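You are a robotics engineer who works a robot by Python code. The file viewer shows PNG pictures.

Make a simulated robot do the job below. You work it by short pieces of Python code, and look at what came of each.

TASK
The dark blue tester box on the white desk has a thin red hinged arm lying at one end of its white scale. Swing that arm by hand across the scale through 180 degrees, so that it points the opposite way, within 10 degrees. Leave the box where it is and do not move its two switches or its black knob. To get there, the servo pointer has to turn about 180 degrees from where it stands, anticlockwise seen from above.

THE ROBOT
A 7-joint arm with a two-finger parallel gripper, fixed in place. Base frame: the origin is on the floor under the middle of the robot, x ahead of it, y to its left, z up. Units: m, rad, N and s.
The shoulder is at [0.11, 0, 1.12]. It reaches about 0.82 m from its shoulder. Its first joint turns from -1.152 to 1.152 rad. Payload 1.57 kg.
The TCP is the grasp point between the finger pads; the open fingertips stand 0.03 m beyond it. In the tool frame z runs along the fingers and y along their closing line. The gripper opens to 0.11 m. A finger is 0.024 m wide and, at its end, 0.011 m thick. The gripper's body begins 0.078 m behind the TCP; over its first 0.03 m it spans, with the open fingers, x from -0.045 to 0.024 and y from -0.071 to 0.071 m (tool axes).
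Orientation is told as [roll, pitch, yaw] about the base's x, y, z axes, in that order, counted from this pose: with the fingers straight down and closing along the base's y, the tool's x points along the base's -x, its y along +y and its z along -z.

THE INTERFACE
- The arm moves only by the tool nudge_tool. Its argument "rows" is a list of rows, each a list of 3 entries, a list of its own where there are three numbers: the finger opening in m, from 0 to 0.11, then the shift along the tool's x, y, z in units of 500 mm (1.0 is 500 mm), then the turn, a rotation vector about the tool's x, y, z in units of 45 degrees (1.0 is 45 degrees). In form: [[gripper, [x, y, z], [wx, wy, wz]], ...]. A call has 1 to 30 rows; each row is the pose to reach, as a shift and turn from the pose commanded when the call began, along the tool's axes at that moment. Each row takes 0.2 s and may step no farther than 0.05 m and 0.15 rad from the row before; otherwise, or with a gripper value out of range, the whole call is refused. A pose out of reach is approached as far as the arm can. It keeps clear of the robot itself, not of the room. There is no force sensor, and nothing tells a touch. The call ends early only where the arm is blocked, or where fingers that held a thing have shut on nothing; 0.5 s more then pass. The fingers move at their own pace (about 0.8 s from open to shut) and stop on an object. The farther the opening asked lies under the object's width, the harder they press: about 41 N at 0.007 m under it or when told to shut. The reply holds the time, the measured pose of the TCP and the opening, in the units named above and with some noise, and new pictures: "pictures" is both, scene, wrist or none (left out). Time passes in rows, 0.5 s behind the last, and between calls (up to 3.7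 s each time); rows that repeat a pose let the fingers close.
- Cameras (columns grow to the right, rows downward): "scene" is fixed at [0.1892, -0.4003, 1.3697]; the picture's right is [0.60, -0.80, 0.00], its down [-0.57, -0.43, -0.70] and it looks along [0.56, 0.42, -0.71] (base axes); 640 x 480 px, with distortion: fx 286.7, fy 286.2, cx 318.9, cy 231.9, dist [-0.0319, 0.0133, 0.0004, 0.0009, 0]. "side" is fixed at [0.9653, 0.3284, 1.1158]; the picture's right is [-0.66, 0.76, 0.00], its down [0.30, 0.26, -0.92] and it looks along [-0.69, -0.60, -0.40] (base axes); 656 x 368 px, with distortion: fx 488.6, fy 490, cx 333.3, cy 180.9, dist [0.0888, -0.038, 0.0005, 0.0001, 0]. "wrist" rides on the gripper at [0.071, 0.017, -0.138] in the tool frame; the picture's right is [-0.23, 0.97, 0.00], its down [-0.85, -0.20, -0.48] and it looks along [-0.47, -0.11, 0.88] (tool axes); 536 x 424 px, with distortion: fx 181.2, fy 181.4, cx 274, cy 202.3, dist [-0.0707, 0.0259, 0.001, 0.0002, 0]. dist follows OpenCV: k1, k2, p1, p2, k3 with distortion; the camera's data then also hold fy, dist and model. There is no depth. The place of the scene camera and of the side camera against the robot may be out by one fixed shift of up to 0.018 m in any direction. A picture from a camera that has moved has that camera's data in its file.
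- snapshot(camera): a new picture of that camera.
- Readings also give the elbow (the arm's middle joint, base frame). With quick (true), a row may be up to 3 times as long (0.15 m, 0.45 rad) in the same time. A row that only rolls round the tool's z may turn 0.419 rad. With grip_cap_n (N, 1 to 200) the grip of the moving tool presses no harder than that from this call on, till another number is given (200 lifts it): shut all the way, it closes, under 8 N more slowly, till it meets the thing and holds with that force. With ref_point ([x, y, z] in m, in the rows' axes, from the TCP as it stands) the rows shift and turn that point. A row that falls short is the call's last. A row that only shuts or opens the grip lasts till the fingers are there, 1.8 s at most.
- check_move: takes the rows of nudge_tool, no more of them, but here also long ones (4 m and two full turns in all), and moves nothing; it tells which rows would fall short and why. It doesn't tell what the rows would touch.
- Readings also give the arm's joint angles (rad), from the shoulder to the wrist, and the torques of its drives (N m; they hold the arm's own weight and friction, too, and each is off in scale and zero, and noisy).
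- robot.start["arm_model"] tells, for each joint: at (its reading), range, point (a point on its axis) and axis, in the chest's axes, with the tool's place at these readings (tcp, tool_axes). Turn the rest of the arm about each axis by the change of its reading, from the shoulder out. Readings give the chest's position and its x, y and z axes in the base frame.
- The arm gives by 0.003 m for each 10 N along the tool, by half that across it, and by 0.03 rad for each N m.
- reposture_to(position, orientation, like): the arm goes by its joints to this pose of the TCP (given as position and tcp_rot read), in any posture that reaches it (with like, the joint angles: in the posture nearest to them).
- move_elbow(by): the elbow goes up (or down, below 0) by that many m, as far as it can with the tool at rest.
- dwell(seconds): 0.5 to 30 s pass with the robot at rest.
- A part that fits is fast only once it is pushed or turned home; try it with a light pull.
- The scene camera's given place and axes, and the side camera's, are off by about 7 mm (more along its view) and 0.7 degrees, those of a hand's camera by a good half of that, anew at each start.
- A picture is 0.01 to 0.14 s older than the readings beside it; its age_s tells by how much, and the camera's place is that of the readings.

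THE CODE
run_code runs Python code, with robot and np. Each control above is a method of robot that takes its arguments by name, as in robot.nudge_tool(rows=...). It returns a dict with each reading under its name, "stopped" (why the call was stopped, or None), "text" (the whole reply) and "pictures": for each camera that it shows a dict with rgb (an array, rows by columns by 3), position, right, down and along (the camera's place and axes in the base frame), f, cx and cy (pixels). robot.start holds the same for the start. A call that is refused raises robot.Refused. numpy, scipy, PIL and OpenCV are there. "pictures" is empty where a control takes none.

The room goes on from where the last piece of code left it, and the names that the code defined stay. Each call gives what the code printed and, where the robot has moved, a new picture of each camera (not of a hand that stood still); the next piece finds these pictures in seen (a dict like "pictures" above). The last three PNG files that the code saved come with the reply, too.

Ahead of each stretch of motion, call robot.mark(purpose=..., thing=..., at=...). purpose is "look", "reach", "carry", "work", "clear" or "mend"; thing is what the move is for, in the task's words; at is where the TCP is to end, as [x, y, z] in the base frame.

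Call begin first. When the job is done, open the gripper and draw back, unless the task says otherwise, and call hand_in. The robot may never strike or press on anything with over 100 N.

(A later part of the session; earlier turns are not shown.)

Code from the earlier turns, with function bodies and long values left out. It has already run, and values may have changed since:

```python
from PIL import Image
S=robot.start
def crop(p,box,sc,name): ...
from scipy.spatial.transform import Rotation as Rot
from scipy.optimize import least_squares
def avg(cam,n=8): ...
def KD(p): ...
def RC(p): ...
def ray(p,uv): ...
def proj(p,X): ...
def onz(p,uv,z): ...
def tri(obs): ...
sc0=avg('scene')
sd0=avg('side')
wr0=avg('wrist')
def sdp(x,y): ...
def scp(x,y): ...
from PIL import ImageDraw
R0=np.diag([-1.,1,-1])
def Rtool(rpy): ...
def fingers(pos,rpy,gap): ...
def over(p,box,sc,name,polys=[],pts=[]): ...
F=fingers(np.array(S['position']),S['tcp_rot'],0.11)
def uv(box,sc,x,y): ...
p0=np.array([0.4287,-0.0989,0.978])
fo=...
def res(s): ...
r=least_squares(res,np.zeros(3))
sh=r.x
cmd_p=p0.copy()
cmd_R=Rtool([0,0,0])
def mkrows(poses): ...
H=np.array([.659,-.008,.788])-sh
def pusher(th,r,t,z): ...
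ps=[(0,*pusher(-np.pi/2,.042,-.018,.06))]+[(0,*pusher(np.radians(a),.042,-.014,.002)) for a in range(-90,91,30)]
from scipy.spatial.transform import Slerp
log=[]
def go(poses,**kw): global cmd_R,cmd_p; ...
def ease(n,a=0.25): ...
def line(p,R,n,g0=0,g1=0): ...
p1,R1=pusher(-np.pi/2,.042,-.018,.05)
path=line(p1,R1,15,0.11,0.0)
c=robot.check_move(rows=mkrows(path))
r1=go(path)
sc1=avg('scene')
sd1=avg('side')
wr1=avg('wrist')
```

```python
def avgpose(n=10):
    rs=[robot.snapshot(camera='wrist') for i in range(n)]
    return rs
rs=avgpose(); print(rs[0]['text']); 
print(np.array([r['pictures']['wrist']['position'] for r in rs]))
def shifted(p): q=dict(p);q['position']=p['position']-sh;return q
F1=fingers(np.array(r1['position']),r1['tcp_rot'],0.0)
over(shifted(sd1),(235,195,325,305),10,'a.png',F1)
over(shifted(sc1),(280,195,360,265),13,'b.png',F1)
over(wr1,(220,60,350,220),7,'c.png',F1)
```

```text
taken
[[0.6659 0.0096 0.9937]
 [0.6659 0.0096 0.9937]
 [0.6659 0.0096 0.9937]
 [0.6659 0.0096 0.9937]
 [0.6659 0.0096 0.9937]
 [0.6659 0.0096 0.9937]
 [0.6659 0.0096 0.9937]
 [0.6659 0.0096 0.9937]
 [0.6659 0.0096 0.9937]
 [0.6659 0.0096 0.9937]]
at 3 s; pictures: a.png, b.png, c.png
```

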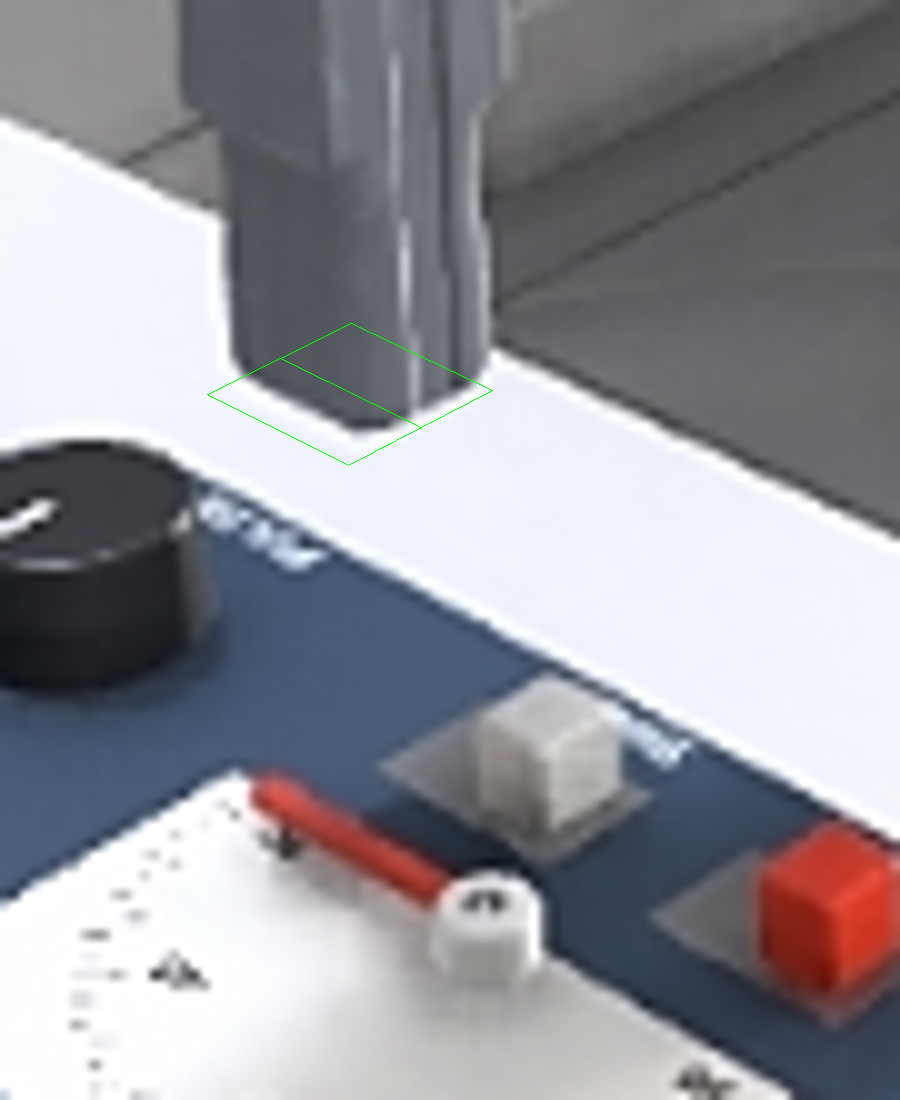

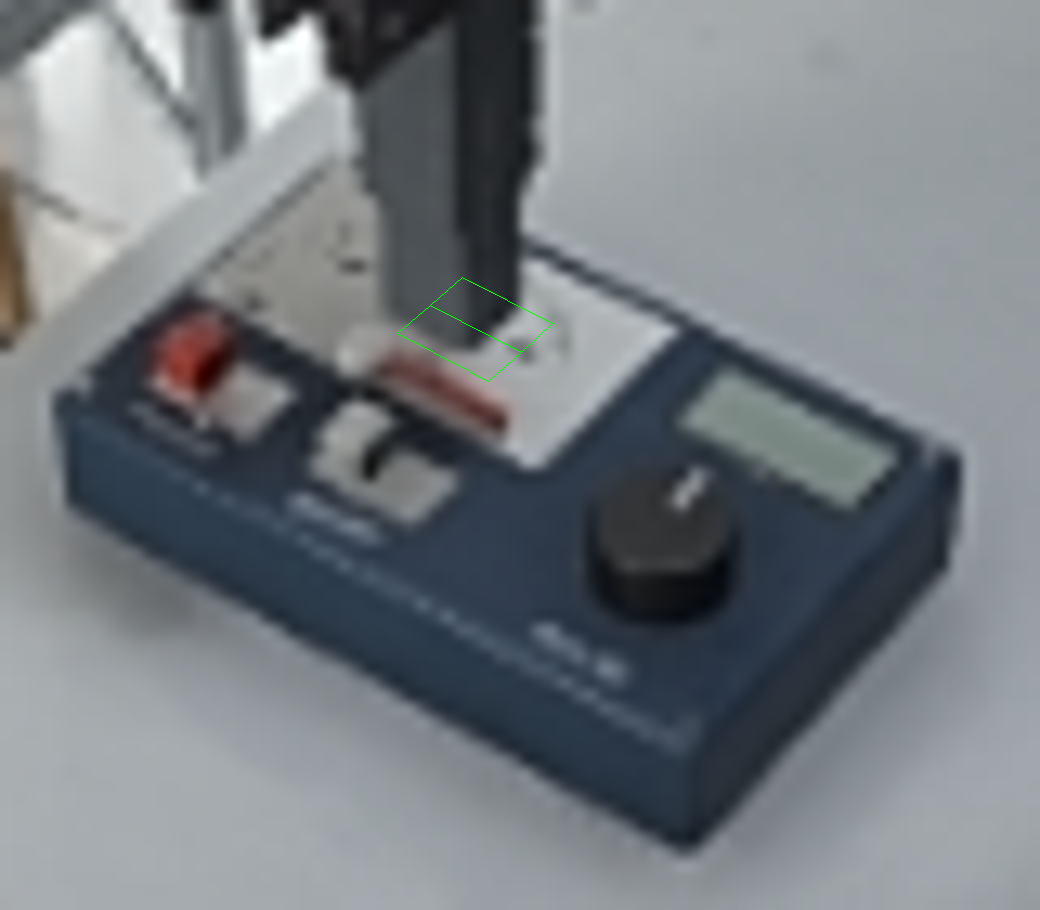

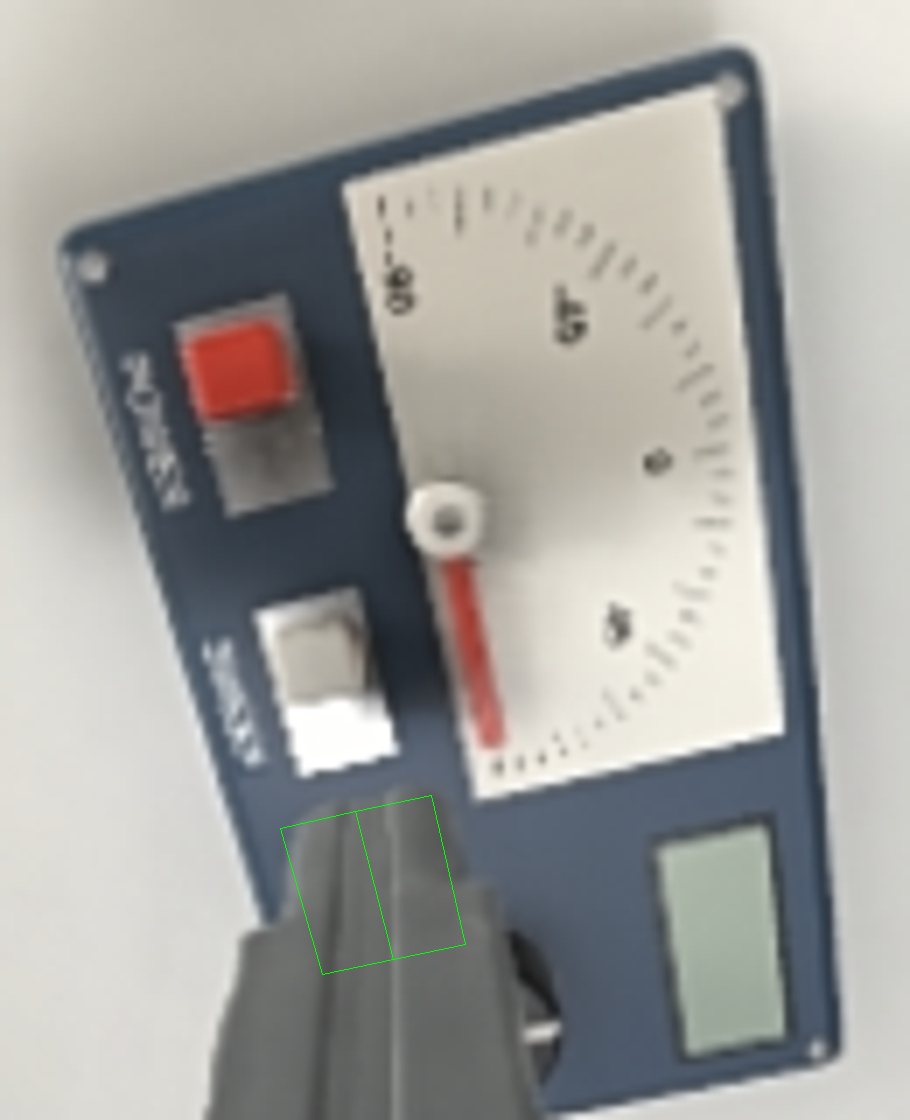

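```python
cams={'sd':sd0,'sc':sc0,'w0':wr0,'w1':wr1}
tool={0:(np.array(S['position']),Rtool(S['tcp_rot'])),1:(np.array(r1['position']),Rtool(r1['tcp_rot']))}
A=lambda x,y:('sd',sdp(x,y)); B=lambda x,y:('sc',scp(x,y))
A1=lambda x,y:('sd',uv((235,195),10,x,y)); B1=lambda x,y:('sc',uv((280,195),13,x,y)); W1=lambda x,y:('w1',uv((220,60),7,x,y)); W0=lambda x,y:('w0',uv((180,140),5,x,y))
A0=lambda x,y:('sd',uv((305,0),8,x,y)); B0=lambda x,y:('sc',uv((205,170),9,x,y))
obs={'sA':[A(300,415),B1(680,330),W1(785,733)],'sB':[A1(237,769),B1(535,472),W1(478,800)],'sC':[A(895,492),B(248,272),W1(343,184)],
'l1':[A(128,278),B1(898,455),W1(786,1036)],'l2':[A(210,233),B1(848,510),W1(688,1056)],'l3':[A(352,319),B1(680,422),W1(657,848)],'l4':[A(268,369),B1(733,371),W1(767,824)],
's1':[A(655,661),W1(730,89)],'s2':[A(1036,390),B1(80,386),W1(92,266),W0(831,397)],'s3':[A(84,284),B1(930,452),W1(818,1049)],'s4':[B1(686,722),W0(478,460)],
'p1':[A1(380,767),B1(460,482),W1(398,752)],'p2':[A1(549,867),W1(358,588)],'p3':[A1(654,795),B1(305,467),W1(254,611)],'p4':[B1(412,526),W1(301,776)],
'q1':[A1(649,915),B1(294,397),W1(333,488)],'q2':[A1(836,1030),W1(287,292)],'q3':[A(957,392),W1(172,322)],'q4':[B1(243,442),W1(229,517)],
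'n0':[A(542,487),B(458,263),W1(657,462)],'n45':[A(497,404),B(502,320),W1(617,626)],
'hub':[A1(486,900),W1(447,519)],'tip':[A1(264,781),B1(505,412),W1(494,748)],'red':[A(889,336),B1(188,340),W1(234,370)],'white':[A1(548,718),B1(352,422),W1(315,662)],'knob':[A(433,121),B1(662,515)],
}
flat=['sA','sB','sC','l1','l2','l3','l4','s1','s2','s3','s4','p1','p2','p3','p4','q1','q2','q3','q4','n0','n45']
# finger obs: (cam,uv), pose idx, gap, sx (tool x sign), side (tool y sign), outer
fobs=[(A0(197,688),0,.11,-1,-1,0),(A0(279,663),0,.11,1,-1,0),(A0(697,783),0,.11,-1,1,0),(A0(752,793),0,.11,-1,1,1),(A0(830,764),0,.11,1,1,1),
(B0(670,810),0,.11,1,-1,0),(B0(708,832),0,.11,1,-1,1),(B0(780,762),0,.11,-1,-1,1),(B0(298,574),0,.11,1,1,0),(B0(372,519),0,.11,-1,1,0),
(W0(193,234),0,.11,1,-1,0),(W0(232,328),0,.11,-1,-1,0),(W0(754,108),0,.11,1,1,0),(W0(762,217),0,.11,-1,1,0),(W0(806,97),0,.11,1,1,1),
(A1(232,368),1,0,-1,1,1),(A1(357,438),1,0,1,1,1),(A1(486,378),1,0,1,-1,1),
(B1(388,318),1,0,1,-1,1),(B1(467,356),1,0,-1,-1,1),(B1(522,308),1,0,-1,1,1),
(W1(366,797),1,0,1,1,0),(W1(432,783),1,0,1,1,1),(W1(298,812),1,0,1,-1,1)]
def camfix(name,x,p=None):
    p=dict(cams[name] if p is None else p);R=RC(p)
    if name=='sd': d=x[3:9];pos=p['position']+x[:3]+R.T@d[:3]
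    elif name=='sc': d=x[9:15];pos=p['position']+x[:3]+R.T@d[:3]
    else: d=x[15:21];pos=p['position']+R.T@d[:3]
    R=Rot.from_rotvec(d[3:]).as_matrix()@R
    p.update(position=pos,right=R[0],down=R[1],along=R[2]);return p
def BA():
    global names,XX,PT
    names=list(obs);nt=len(tool);o=24+6*nt
    def cs(x):
        C={n:camfix(n,x) for n in cams}
        T={}
        for i,(p,R) in tool.items():
            d=x[24+6*i:30+6*i];dR=Rot.from_rotvec(d[3:]).as_matrix();T[i]=(p+d[:3],dR@R)
            c=C['w%d'%i];c['position']=p+d[:3]+dR@(c['position']-p)
            for k in('right','down','along'):c[k]=dR@c[k]
        return C,T
    def f(x):
        C,T=cs(x);r=[]
        for i,n in enumerate(names):
            X=x[o+3*i:o+3+3*i]
            for c,u in obs[n]: r+=list((proj(C[c],X)[0]-u)/0.4)
            if n in flat:r.append((X[2]-x[23])/0.0005)
        for (c,u),i,g,sx,sy,ou in fobs:
            X=T[i][0]+T[i][1]@[sx*x[21],sy*(g/2+ou*x[22]),.03];r+=list((proj(C[c],X)[0]-u)/0.5)
        r+=list(x[:3]/.012)
        for a in(3,9): r+=list(x[a:a+6]/[.004,.004,.007,.008,.008,.008])
        r+=list(x[15:21]/[.0025,.0025,.004,.005,.005,.005])
        r+=[(x[21]-.0115)/.001,(x[22]-.010)/.001]
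        r+=list(x[24:o]/np.tile([.0004]*3+[.0015]*3,nt))
        return np.array(r)
    x0=np.zeros(o);x0[:3]=-sh;x0[21:24]=[.0115,.01,.776]
    x0=np.r_[x0,np.concatenate([tri([(camfix(c,x0),u) for c,u in obs[n]])[0] for n in names])]
    s=least_squares(f,x0,x_scale=0.001);XX=s.x;sd=np.sqrt(np.diag(np.linalg.inv(s.jac.T@s.jac)))
    print('rms',np.sqrt(np.mean(s.fun**2)),np.abs(s.fun).max());print(XX[:24]);print('zsd',sd[23]);print(XX[24:o])
    PT={n:XX[o+3*i:o+3+3*i] for i,n in enumerate(names)}
    for i,n in enumerate(names):print(n,PT[n],sd[o+3*i:o+3+3*i])
BA()
for w,i in((wr0,0),(wr1,1)): print(tool[i][1].T@(w['position']-tool[i][0]), tool[i][1].T@w['along'])
```

```text
rms 0.6082139021419672 2.5587401422188236
[ 0.0079 -0.0062 -0.0067 -0.0037  0.0008  0.0007  0.0043  0.0025 -0.0001
 -0.0026 -0.     -0.0004  0.0138 -0.0146 -0.0095 -0.0003  0.0018  0.0052
 -0.      0.0042  0.0009  0.0113  0.0099  0.7719]
zsd 0.0006478528670721523
[ 0.0004 -0.0001 -0.0002  0.0002 -0.0011  0.0005 -0.0004  0.0001  0.0002
  0.0012  0.0014 -0.    ]
sA [ 0.7172 -0.075   0.772 ] [0.0006 0.0007 0.0007]
sB [ 0.6613 -0.0748  0.7722] [0.0006 0.0006 0.0007]
sC [0.6616 0.0243 0.772 ] [0.0006 0.0006 0.0007]
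l1 [ 0.7121 -0.1374  0.7721] [0.0006 0.0008 0.0008]
l2 [ 0.6922 -0.1378  0.7722] [0.0006 0.0008 0.0008]
l3 [ 0.6921 -0.0918  0.7721] [0.0006 0.0007 0.0007]
l4 [ 0.7124 -0.0915  0.772 ] [0.0006 0.0007 0.0007]
s1 [0.719  0.0233 0.7718] [0.0006 0.0006 0.0007]
s2 [0.6216 0.0232 0.7716] [0.0006 0.0005 0.0007]
s3 [ 0.7185 -0.1424  0.7719] [0.0006 0.0008 0.0008]
s4 [ 0.6198 -0.1424  0.7719] [0.0011 0.0009 0.0008]
p1 [ 0.6493 -0.0628  0.7719] [0.0006 0.0006 0.0007]
p2 [ 0.6496 -0.0333  0.7717] [0.0006 0.0006 0.0008]
p3 [ 0.6317 -0.0333  0.772 ] [0.0006 0.0006 0.0007]
p4 [ 0.6318 -0.0632  0.7719] [0.0006 0.0007 0.0008]
q1 [ 0.6493 -0.0171  0.7719] [0.0006 0.0006 0.0007]
q2 [0.6498 0.0125 0.7716] [0.0006 0.0006 0.0007]
q3 [0.6315 0.0126 0.7716] [0.0006 0.0006 0.0007]
q4 [ 0.6316 -0.0174  0.7718] [0.0006 0.0006 0.0008]
n0 [ 0.7015 -0.0251  0.7718] [0.0006 0.0006 0.0007]
n45 [ 0.691  -0.0498  0.7718] [0.0006 0.0006 0.0007]
hub [ 0.6665 -0.0251  0.7799] [0.0006 0.0006 0.0009]
tip [ 0.6663 -0.0635  0.7787] [0.0006 0.0007 0.0009]
red [0.6402 0.0037 0.7843] [0.0006 0.0005 0.0008]
white [ 0.6409 -0.0412  0.784 ] [0.0006 0.0006 0.0008]
knob [ 0.6524 -0.114   0.79  ] [0.0008 0.001  0.0009]
[ 0.0721  0.0164 -0.1393] [-0.4649 -0.1084  0.8787]
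[ 0.0718  0.0175 -0.1398] [-0.4658 -0.1074  0.8783]
at 3 s; pictures: none, as the robot has not moved
```

```python
H=np.array([.6665,-.0251,.772])
p2,R2=pusher(-np.pi/2,.0415,-.018,.0045)
path=line(p2,R2,7)
print(p2,robot.check_move(rows=mkrows(path))['text'])
robot.mark(purpose='reach',thing='thin red hinged arm',at=p2.tolist())
r2=go(path)
sc2=avg('scene'); sd2=avg('side'); wr2=avg('wrist')
def show(r,sd,sc,wr,extra=[]):
    F=fingers(np.array(r['position']),r['tcp_rot'],0.0)+extra
    over(camfix('sd',XX,sd),(215,225,335,340),9,'a.png',F)
    over(camfix('sc',XX,sc),(280,195,360,265),13,'b.png',F)
    over(camfix('w',XX,wr),(220,70,370,230),7,'c.png',F)
show(r2,sd2,sc2,wr2)
```

```text
[ 0.6485 -0.0666  0.8065] every row is in reach
t: 5.3
position: [0.6467, -0.067, 0.8061]
tcp_rot: [-0.001, -0.005, -1.572]
finger_gap: 0.0002
joint angles: [-0.058, 1.37, -0.274, 0.846, 0.325, 0.96, 1.384]
joint torques: [0.1, -19.07, -1.56, -4.27, -0.41, -0.02, 0.08]
elbow: [0.4472, 0.0129, 1.1603]
joints allow a turn about the tool's z of: [1.745, -5.061]
chest position: [0.1106, -0.001, 1.1201]
chest axes: [[1.0, 0.0, 0.0], [0.0, 1.0, 0.0], [0.0, 0.0, 1.0]] None
at 5 s; pictures: scene, wrist, side, a.png, b.png, c.png
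```

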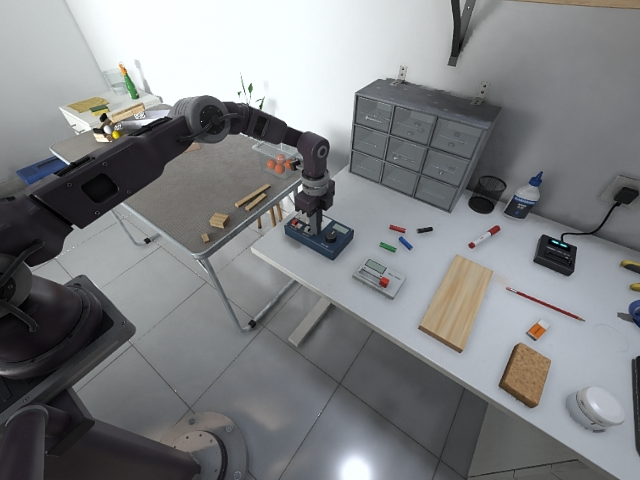

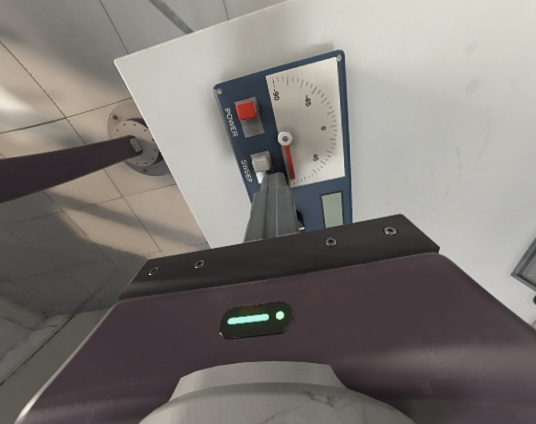

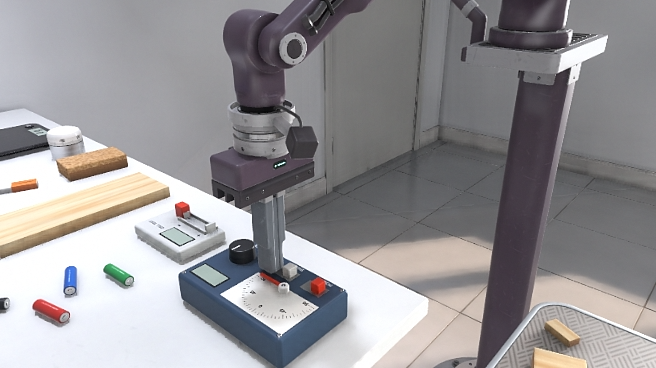

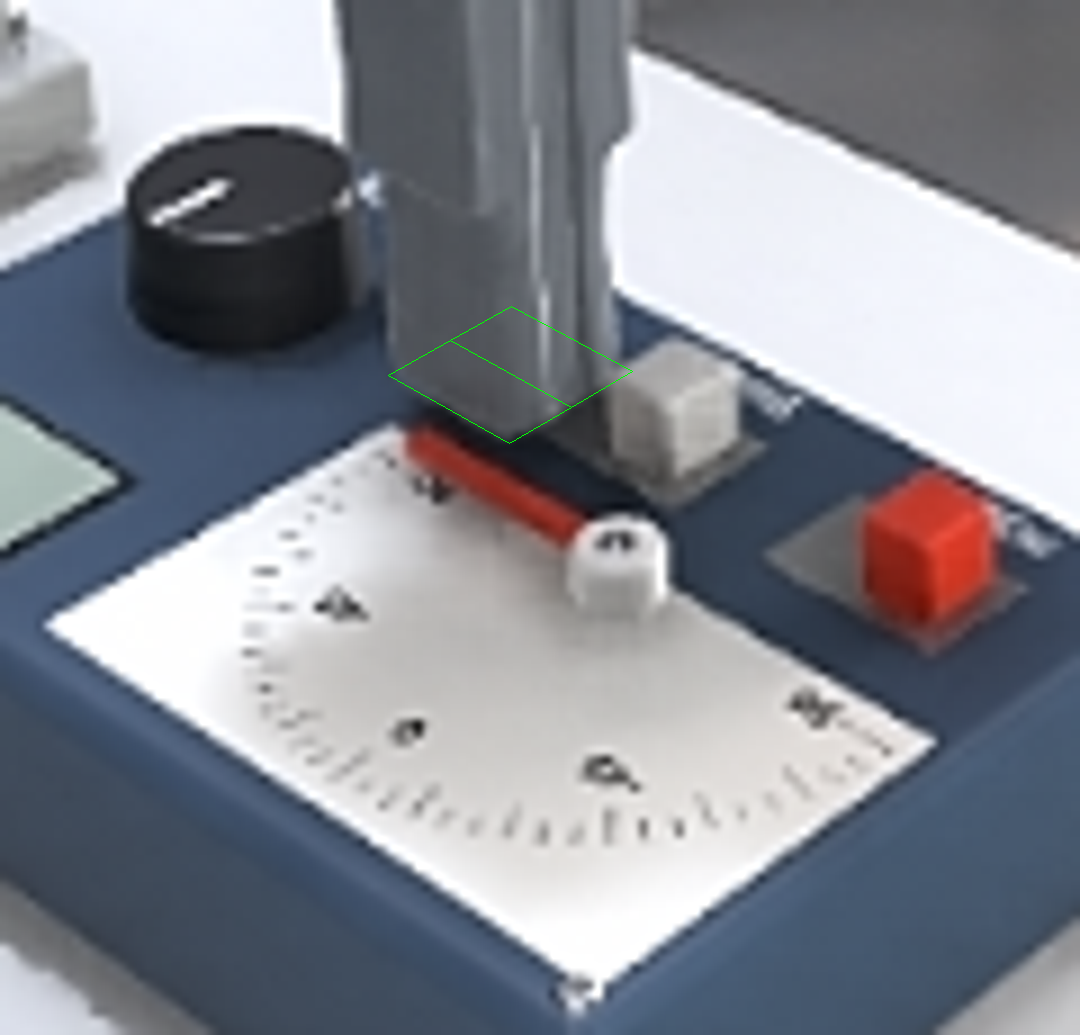

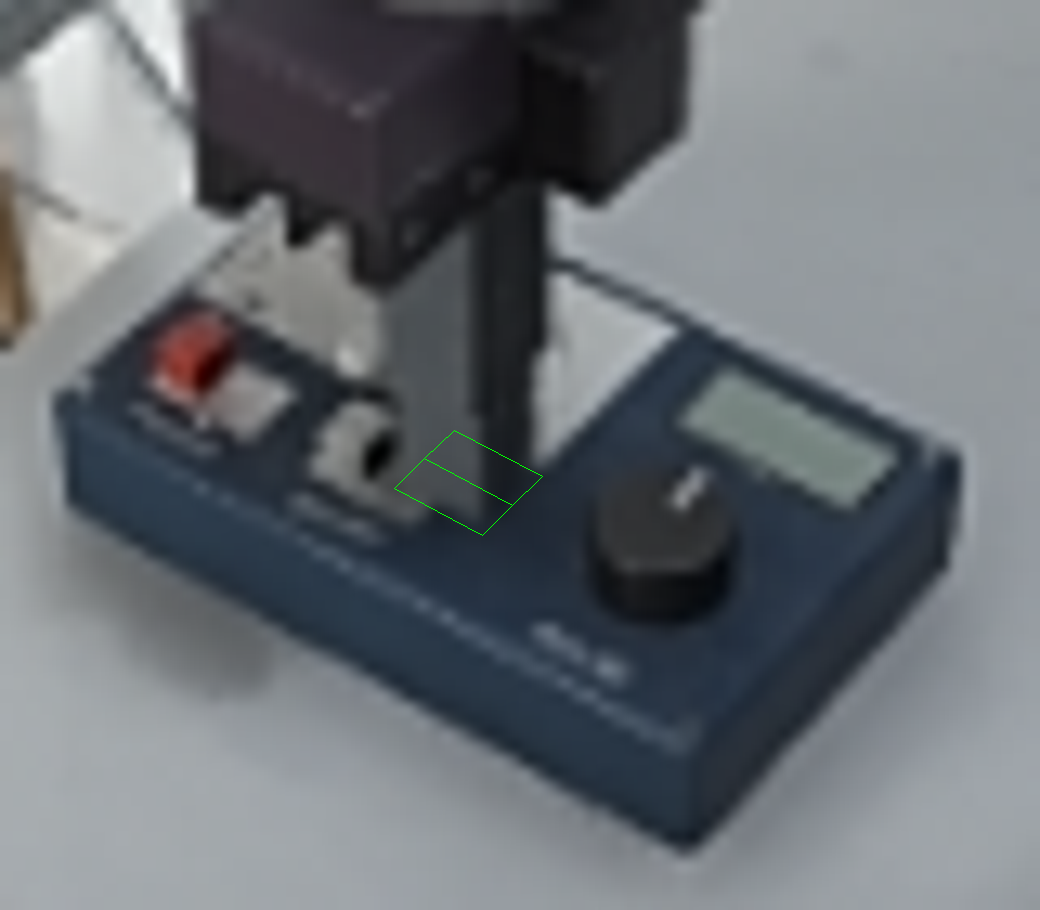

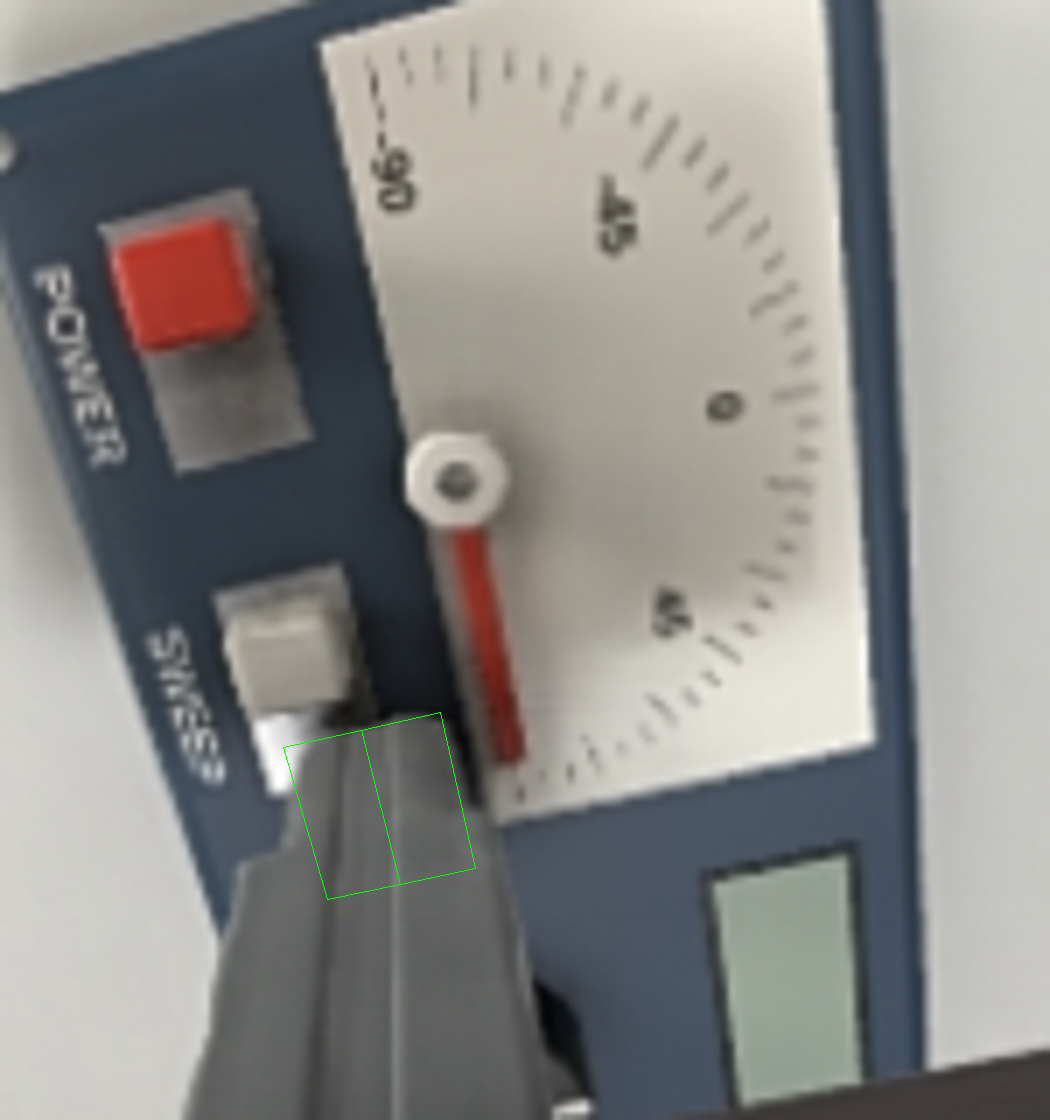

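```python
cams['w2']=wr2; tool[2]=(np.array(r2['position']),Rtool(r2['tcp_rot']))
W2=lambda x,y:('w2',uv((220,70),7,x,y)); A2=lambda x,y:('sd',uv((215,225),9,x,y))
for k,v in dict(sA=(874,742),sB=(492,826),sC=(320,44),l3=(709,881),l4=(851,851),p2=(340,563),p3=(212,594),p4=(274,796),q1=(313,437),q2=(247,187),q3=(98,226),q4=(181,474),n0=(725,407),n45=(670,613),hub=(456,481),tip=(511,764),red=(178,281),white=(284,662)).items(): obs[k].append(W2(*v))
fobs+=[(A2(397,375),2,0,-1,1,1),(A2(508,437),2,0,1,1,1)]
BA()
print(tool[2][1].T@(wr2['position']-tool[2][0]))
def sweep_pose(a,t=-.0128,z=.0025,r=None):
    th=np.radians(a)
    if r is None: r=np.interp(a,[-90,-50],[.041,.037])
    tilt=np.radians(7)*np.cos(np.clip((a-10)/100,-1,1)*np.pi/2)**2 if a<10 else np.radians(7)*(0.3+0.7*np.cos(np.clip((a-10)/80,-1,1)*np.pi/2)**2)
    e=np.array([np.cos(th),np.sin(th),0]);n=np.array([-np.sin(th),np.cos(th),0])
    R=Rtool([0,-tilt,th])
    edge=H+(r-.012)*e+t*n+[0,0,z]   # hub-side bottom edge of the fingertips
    return edge-R@[.012,0,.03],R
ps=[(0,*sweep_pose(a)) for a in range(-90,91,10)]
for a,(g,p,R) in zip(range(-90,91,10),ps): print(a,p,R[:,2],round(np.linalg.norm(p-R[:,2]*.237-[.1106,0,1.12]),4))
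print(robot.check_move(rows=mkrows(ps))['text'])
```

```text
rms 0.6045334092889894 2.79060435299931
[ 0.0083 -0.0061 -0.007  -0.0037  0.001   0.001   0.0035  0.0021  0.0004
 -0.0026 -0.0002 -0.0006  0.0144 -0.0144 -0.01   -0.0003  0.0019  0.005
 -0.0007  0.0045  0.001   0.0112  0.0099  0.7716]
zsd 0.0005119874380168164
[ 0.0004 -0.0001 -0.0002  0.0002 -0.0009  0.0005 -0.0006 -0.     -0.0001
  0.0009  0.0016  0.      0.0002  0.0002  0.0003  0.0002 -0.0003 -0.0001]
sA [ 0.717  -0.0749  0.7717] [0.0005 0.0005 0.0006]
sB [ 0.6612 -0.075   0.772 ] [0.0004 0.0005 0.0006]
sC [0.6613 0.0241 0.7717] [0.0004 0.0004 0.0006]
l1 [ 0.7119 -0.1375  0.7719] [0.0006 0.0007 0.0006]
l2 [ 0.692  -0.1379  0.772 ] [0.0005 0.0007 0.0006]
l3 [ 0.6917 -0.0918  0.7717] [0.0004 0.0005 0.0006]
l4 [ 0.7124 -0.0914  0.7718] [0.0005 0.0006 0.0006]
s1 [0.7189 0.0233 0.7715] [0.0005 0.0005 0.0006]
s2 [0.6214 0.0232 0.7714] [0.0005 0.0005 0.0006]
s3 [ 0.7183 -0.1425  0.7716] [0.0006 0.0007 0.0006]
s4 [ 0.6197 -0.1425  0.7716] [0.0011 0.0009 0.0007]
p1 [ 0.6491 -0.0629  0.7717] [0.0005 0.0006 0.0006]
p2 [ 0.6493 -0.0334  0.7714] [0.0004 0.0004 0.0006]
p3 [ 0.6315 -0.0333  0.7717] [0.0004 0.0004 0.0006]
p4 [ 0.6317 -0.0634  0.7717] [0.0005 0.0005 0.0007]
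q1 [ 0.6494 -0.0171  0.7718] [0.0004 0.0004 0.0006]
q2 [0.6494 0.0122 0.7712] [0.0004 0.0004 0.0006]
q3 [0.6311 0.0124 0.7713] [0.0005 0.0004 0.0006]
q4 [ 0.6318 -0.0175  0.7715] [0.0005 0.0004 0.0007]
n0 [ 0.7012 -0.0253  0.7715] [0.0004 0.0004 0.0006]
n45 [ 0.6908 -0.0499  0.7716] [0.0004 0.0005 0.0006]
hub [ 0.6662 -0.0252  0.7795] [0.0004 0.0004 0.0008]
tip [ 0.666  -0.0636  0.7784] [0.0004 0.0005 0.0008]
red [0.6403 0.0039 0.7843] [0.0004 0.0004 0.0007]
white [ 0.6404 -0.0413  0.7837] [0.0004 0.0005 0.0008]
knob [ 0.6522 -0.1141  0.7898] [0.0008 0.001  0.0008]
[ 0.0719  0.0183 -0.1383]
-90 [ 0.6537 -0.0661  0.8045] [ 0. -0. -1.] 0.5527
-80 [ 0.6608 -0.0666  0.8045] [ 0.0005 -0.0029 -1.    ] 0.5596
-70 [ 0.6677 -0.0658  0.8046] [ 0.004  -0.011  -0.9999] 0.5652
-60 [ 0.674  -0.0638  0.8048] [ 0.0126 -0.0218 -0.9997] 0.5689
-50 [ 0.6797 -0.0607  0.805 ] [ 0.0271 -0.0323 -0.9991] 0.5705
-40 [ 0.6852 -0.0575  0.8052] [ 0.0468 -0.0392 -0.9981] 0.571
-30 [ 0.69   -0.0535  0.8054] [ 0.0692 -0.0399 -0.9968] 0.5702
-20 [ 0.6941 -0.0488  0.8055] [ 0.091  -0.0331 -0.9953] 0.5689
-10 [ 0.6974 -0.0435  0.8056] [ 0.1086 -0.0192 -0.9939] 0.5679
0 [ 0.6998 -0.0379  0.8057] [ 0.1189  0.     -0.9929] 0.5679
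10 [ 0.7015 -0.0319  0.8057] [ 0.12    0.0212 -0.9925] 0.5692
20 [ 0.7022 -0.0257  0.8057] [ 0.1115  0.0406 -0.9929] 0.5718
30 [ 0.702  -0.0194  0.8056] [ 0.0948  0.0547 -0.994 ] 0.5753
40 [ 0.7008 -0.013   0.8055] [ 0.0733  0.0615 -0.9954] 0.5789
50 [ 0.6985 -0.0068  0.8054] [ 0.051   0.0608 -0.9968] 0.5815
60 [ 0.6951 -0.0011  0.8052] [ 0.0315  0.0546 -0.998 ] 0.5825
70 [0.6907 0.0039 0.8051] [ 0.0168  0.0462 -0.9988] 0.5814
80 [0.6853 0.0079 0.805 ] [ 0.0069  0.0393 -0.9992] 0.5784
90 [0.6793 0.0108 0.8049] [ 0.      0.0366 -0.9993] 0.5741
every row is in reach
at 5 s; pictures: scene, wrist, side
```

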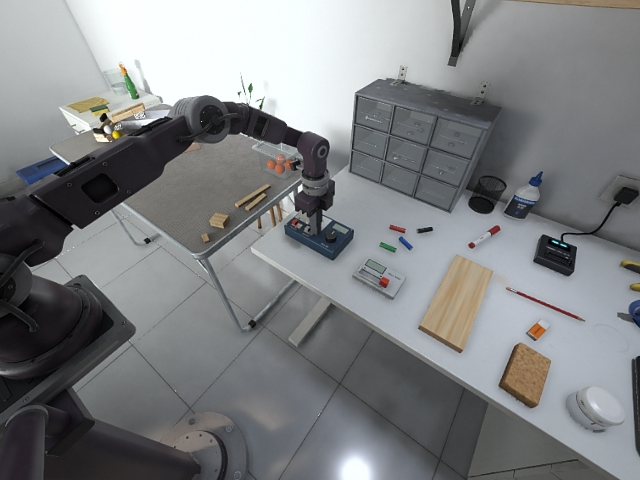

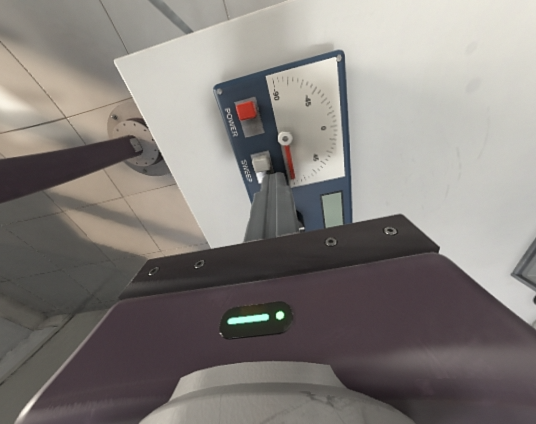

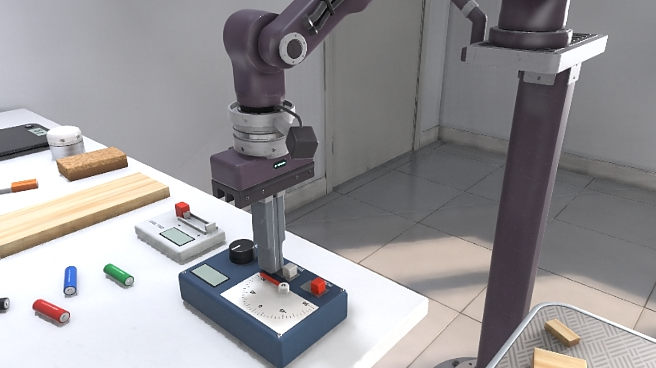

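```python
H=np.array([.6662,-.0252,.7717]);L=.0385
sm=lambda s:(lambda u:u*u*(3-2*u))(np.clip(s,0,1))
def sweep_pose(a,gap=0.,z=.003):
    th=np.radians(a);e=np.array([np.cos(th),np.sin(th),0]);n=np.array([-np.sin(th),np.cos(th),0])
    yaw=th+np.radians(5)*sm((a+90)/25)
    tilt=np.radians(8)*sm((a+90)/95)-np.radians(3)*sm((a-25)/70)
    phi=-np.radians(12)*np.log1p(np.exp(-a/12))
    R=Rot.from_rotvec(-tilt*np.array([-np.sin(phi),np.cos(phi),0])).as_matrix()@Rtool([0,0,yaw])
    xc=.0028*(1-sm((a+90)/30))
    p=H+L*e-(.002+gap)*n+[0,0,.0055]-R@[xc,.0105,.0275]
    low=min((R@[sx*.012,sy*.011,.03])[2] for sx in(-1,1) for sy in(-1,1))
    p[2]=H[2]+z-low
    return p,R
ps=[(0,*sweep_pose(a)) for a in range(-90,91,10)]
for a,(g,p,R) in zip(range(-90,91,10),ps): print(a,p,R[:,2],round(np.linalg.norm(p-R[:,2]*.237-[.1106,0,1.12]),4))
c=robot.check_move(rows=mkrows(ps))['text'];print(c)
assert 'every row' in c
path=[(0,*sweep_pose(-90,.003,.0036)),(0,*sweep_pose(-90))]+[(0,*sweep_pose(a)) for a in(-86,-81,-75,-69,-63,-57,-51,-47,-45)]
robot.mark(purpose='work',thing='thin red hinged arm',at=path[-1][1].tolist())
r3=go(path);print(cmd_p)
sc3=avg('scene'); sd3=avg('side'); wr3=avg('wrist')
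def armline(a): return np.array([H+[0,0,.0068],H+[L*np.cos(np.radians(a)),L*np.sin(np.radians(a)),.0068]])
plate=np.array([PT[k] for k in('sA','sB','sC')])
show(r3,sd3,sc3,wr3,[armline(-45),plate])
```

```text
-90 [ 0.6537 -0.0665  0.8047] [ 0.  0. -1.] 0.5527
-80 [ 0.661  -0.0675  0.8048] [ 0.0007 -0.0043 -1.    ] 0.5598
-70 [ 0.6681 -0.0667  0.8049] [ 0.0054 -0.015  -0.9999] 0.5652
-60 [ 0.6747 -0.0648  0.8051] [ 0.0164 -0.0286 -0.9995] 0.5685
-50 [ 0.681  -0.0623  0.8053] [ 0.0342 -0.041  -0.9986] 0.5702
-40 [ 0.6868 -0.0587  0.8056] [ 0.0573 -0.0488 -0.9972] 0.57
-30 [ 0.6918 -0.0543  0.8058] [ 0.0828 -0.0497 -0.9953] 0.5686
-20 [ 0.696  -0.0492  0.806 ] [ 0.107  -0.0434 -0.9933] 0.5669
-10 [ 0.6994 -0.0434  0.8062] [ 0.1259 -0.0322 -0.9915] 0.5656
0 [ 0.7018 -0.0371  0.8064] [ 0.1366 -0.02   -0.9904] 0.5653
10 [ 0.7033 -0.0303  0.8065] [ 0.1388 -0.0105 -0.9903] 0.566
20 [ 0.7036 -0.0233  0.8066] [ 0.1391 -0.005  -0.9903] 0.566
30 [ 0.7027 -0.0162  0.8066] [ 0.1384 -0.0023 -0.9904] 0.565
40 [ 0.7007 -0.0094  0.8066] [ 0.133  -0.001  -0.9911] 0.5641
50 [ 0.6976 -0.003   0.8064] [ 0.124  -0.0004 -0.9923] 0.5631
60 [0.6935 0.0027 0.8062] [ 0.1132 -0.0002 -0.9936] 0.5616
70 [0.6885 0.0076 0.8059] [ 0.1024 -0.0001 -0.9947] 0.5592
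80 [0.6827 0.0115 0.8057] [ 0.0933 -0.     -0.9956] 0.5557
90 [0.6762 0.0142 0.8056] [ 0.0879 -0.     -0.9961] 0.5505
would fall short: row 19 (row 19: joint 7 at its end (1 is at the shoulder); short by 0.001 m and 1.344 rad; another posture of the arm reaches the last pose)
Traceback (most recent call last):
  File "code10", line 18, in <module>
    assert 'every row' in c
           ^^^^^^^^^^^^^^^^
AssertionError
at 5 s; pictures: scene, wrist, side
```

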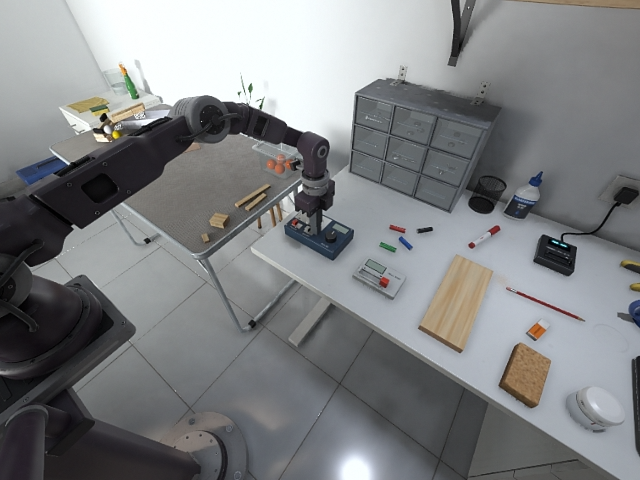

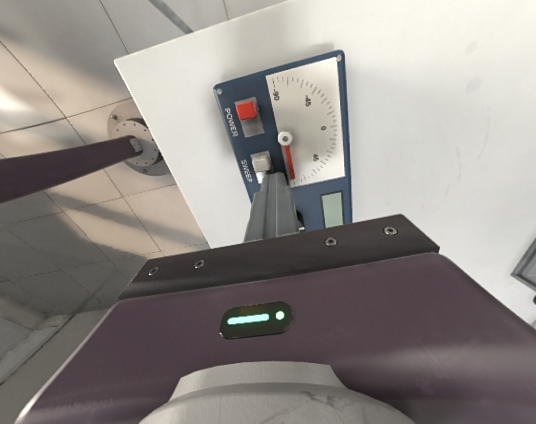

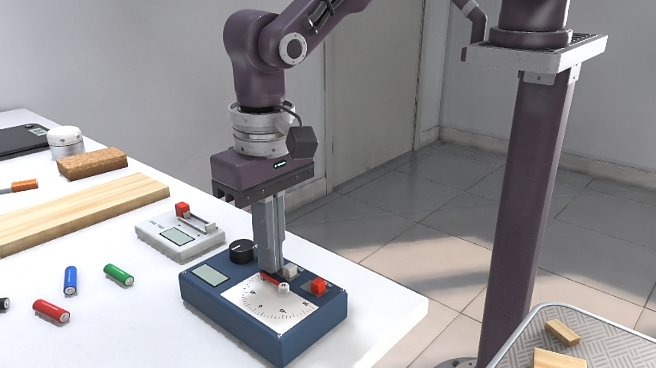

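```python
def mkrows(poses):
    rows=[];prev=np.zeros(3)
    for g,p,R in poses:
        v=Rot.from_matrix(cmd_R.T@R).as_rotvec();n=np.linalg.norm(v)
        if n>1 and np.linalg.norm(v*(1-2*np.pi/n)-prev)<np.linalg.norm(v-prev): v=v*(1-2*np.pi/n)
        prev=v;rows.append([float(g),(cmd_R.T@(np.array(p)-cmd_p)/0.5).tolist(),(v/(np.pi/4)).tolist()])
    return rows
c=robot.check_move(rows=mkrows(ps))['text'];print(c)
assert 'every row' in c
path=[(0,*sweep_pose(-90,.003,.0036)),(0,*sweep_pose(-90))]+[(0,*sweep_pose(a)) for a in(-86,-81,-75,-69,-63,-57,-51,-47,-45)]
robot.mark(purpose='work',thing='thin red hinged arm',at=path[-1][1].tolist())
r3=go(path);print(cmd_p)
sc3=avg('scene'); sd3=avg('side'); wr3=avg('wrist')
def armline(a): return np.array([H+[0,0,.0068],H+[L*np.cos(np.radians(a)),L*np.sin(np.radians(a)),.0068]])
plate=np.array([PT[k] for k in('sA','sB','sC')])
show(r3,sd3,sc3,wr3,[armline(-45),plate])
```

```text
every row is in reach
t: 7.8
position: [0.6843, -0.061, 0.8055]
tcp_rot: [-0.01, -0.059, -0.699]
finger_gap: 0.0002
joint angles: [-0.024, 1.471, -0.127, 0.578, 0.094, 1.056, 0.67]
joint torques: [0.3, -19.98, -1.08, -4.73, -0.47, -0.15, 0.0]
elbow: [0.4456, 0.0045, 1.1288]
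joints allow a turn about the tool's z of: [2.443, -4.014]
chest position: [0.1106, -0.001, 1.1201]
chest axes: [[1.0, 0.0, 0.0], [0.0, 1.0, 0.0], [0.0, 0.0, 1.0]] None
[ 0.684  -0.0606  0.8055]
at 8 s; pictures: scene, wrist, side, a.png, b.png, c.png
```

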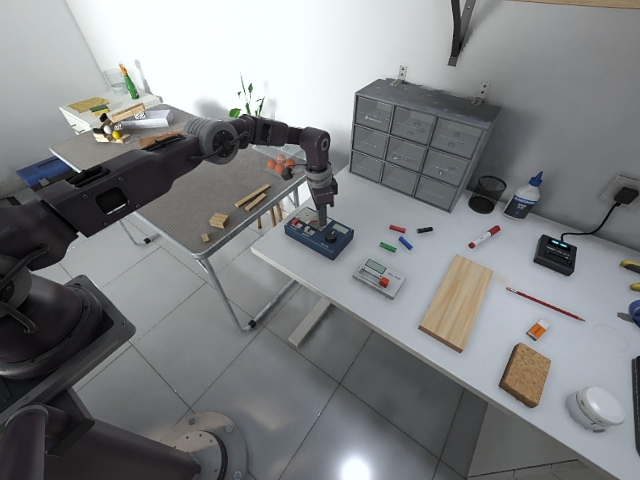

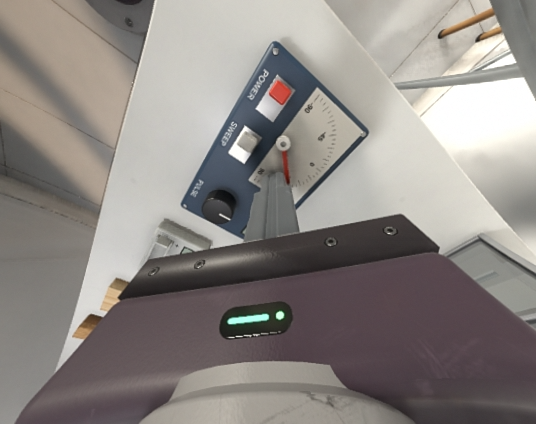

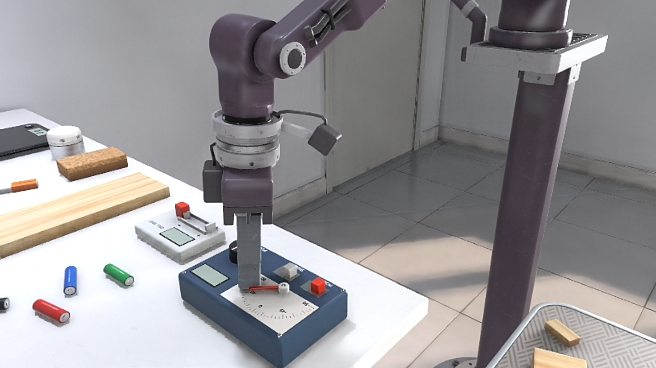

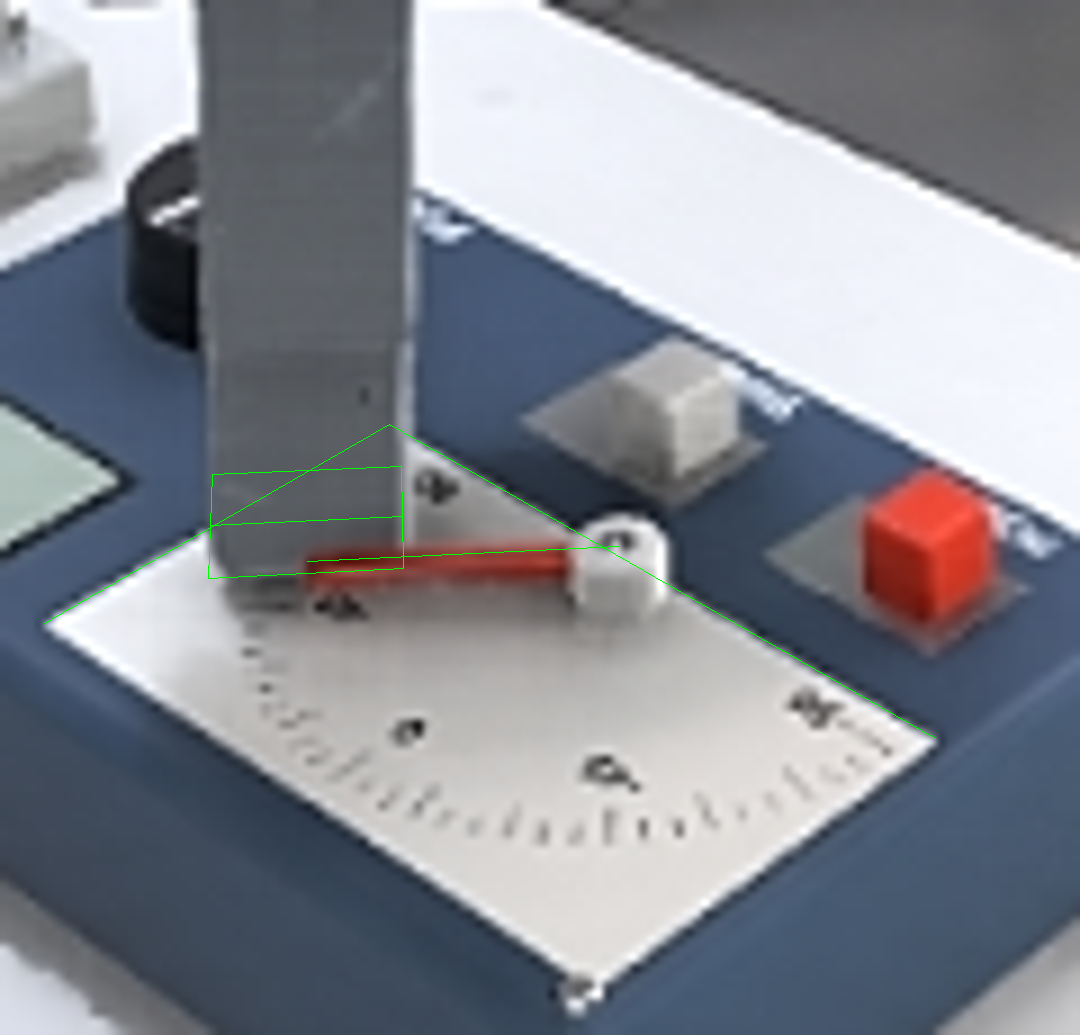

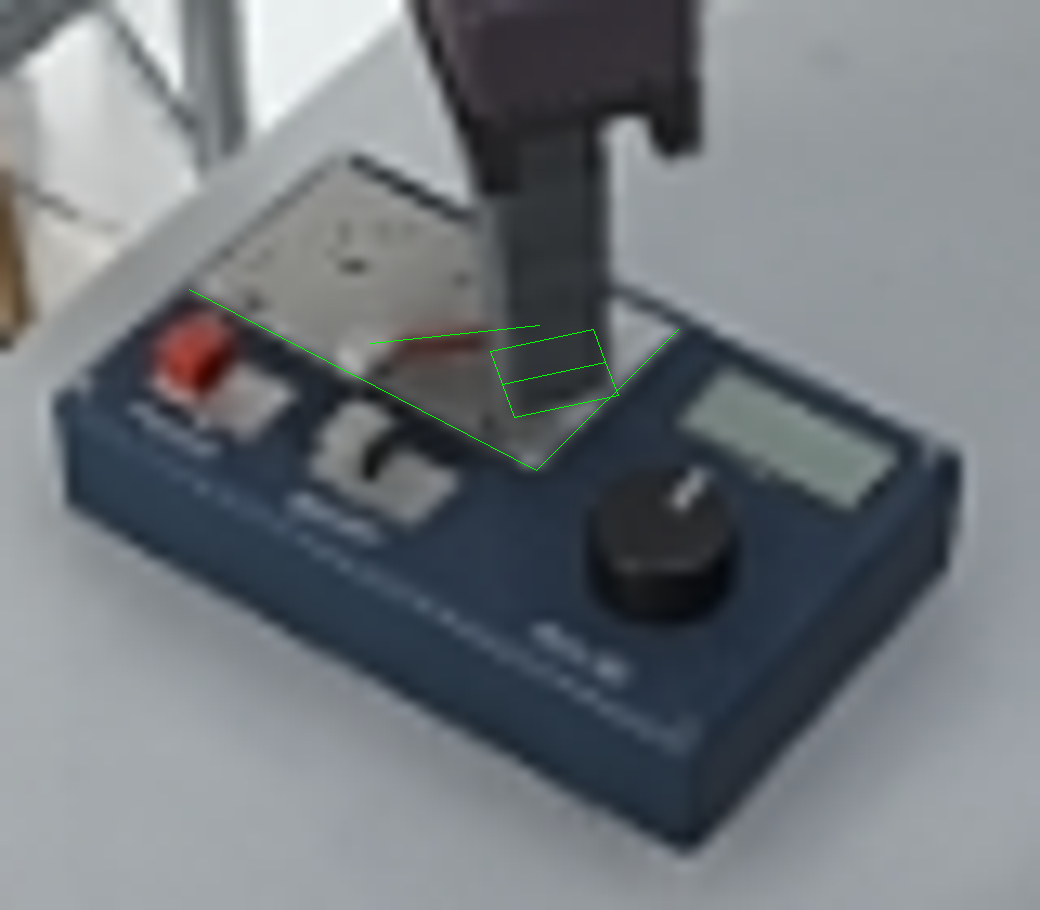

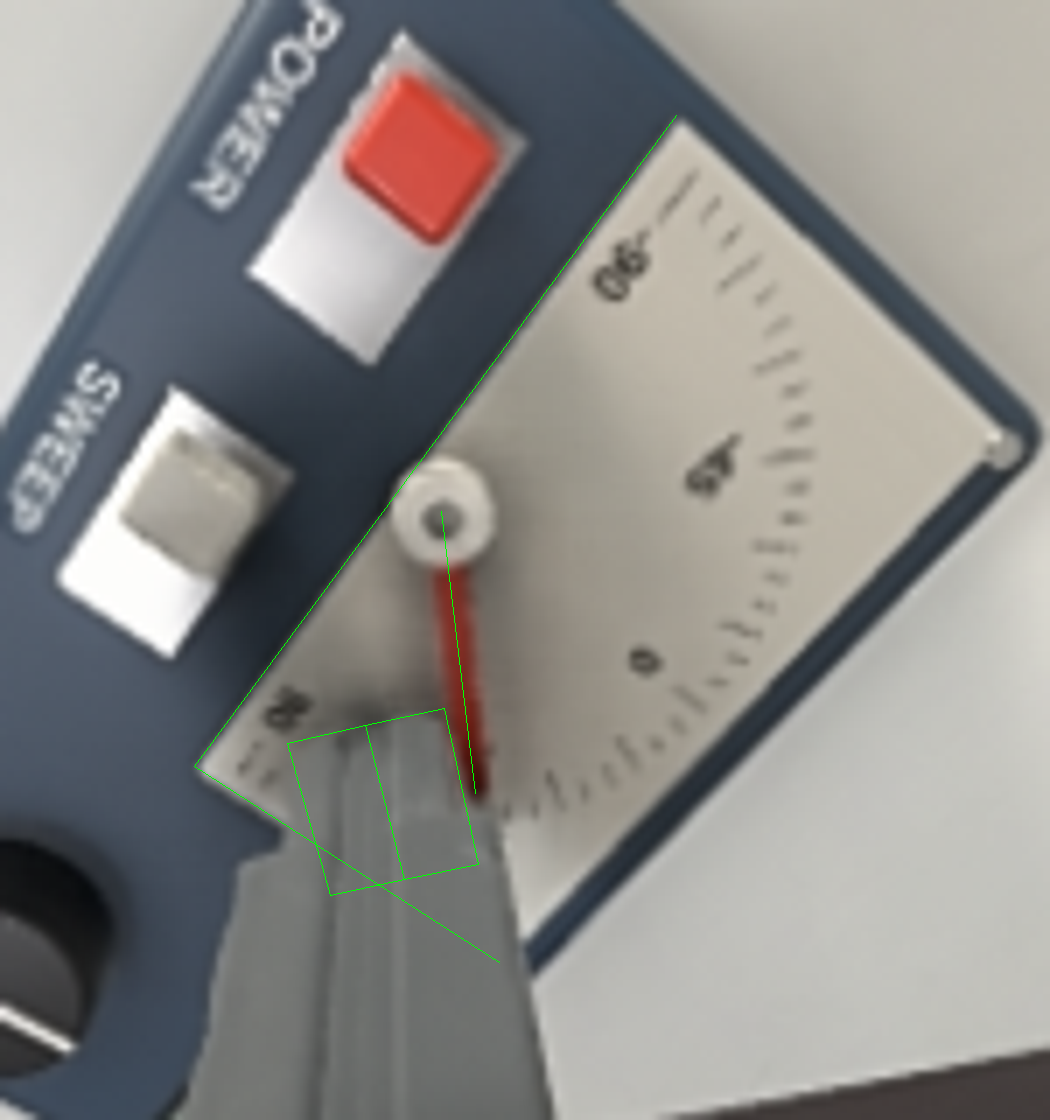

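```python
aa=-45+134*ease(25,0.15)
path=[(0,*sweep_pose(a,0,.003-.0008*sm((a+45)/15)+.0005*sm((a-10)/40))) for a in aa]
c=robot.check_move(rows=mkrows(path))['text'];print(c)
assert 'every row' in c
robot.mark(purpose='work',thing='thin red hinged arm',at=path[-1][1].tolist())
r4=go(path);print(cmd_p)
sc4=avg('scene'); sd4=avg('side'); wr4=avg('wrist')
show(r4,sd4,sc4,wr4,[armline(90),plate])
```

```text
every row is in reach
t: 13.1
position: [0.6777, 0.0146, 0.8055]
tcp_rot: [-0.084, 0.006, 1.641]
finger_gap: 0.0002
joint angles: [-0.005, 1.335, 0.264, 0.949, -0.361, 0.812, -1.339]
joint torques: [0.08, -19.26, -0.18, -4.04, -0.43, -0.07, -0.01]
elbow: [0.4425, 0.0077, 1.1723]
joints allow a turn about the tool's z of: [4.887, -1.92]
chest position: [0.1106, -0.001, 1.1201]
chest axes: [[1.0, 0.0, 0.0], [0.0, 1.0, 0.0], [0.0, 0.0, 1.0]] None
[0.6769 0.014  0.8053]
at 13 s; pictures: scene, wrist, side, a.png, b.png, c.png
```

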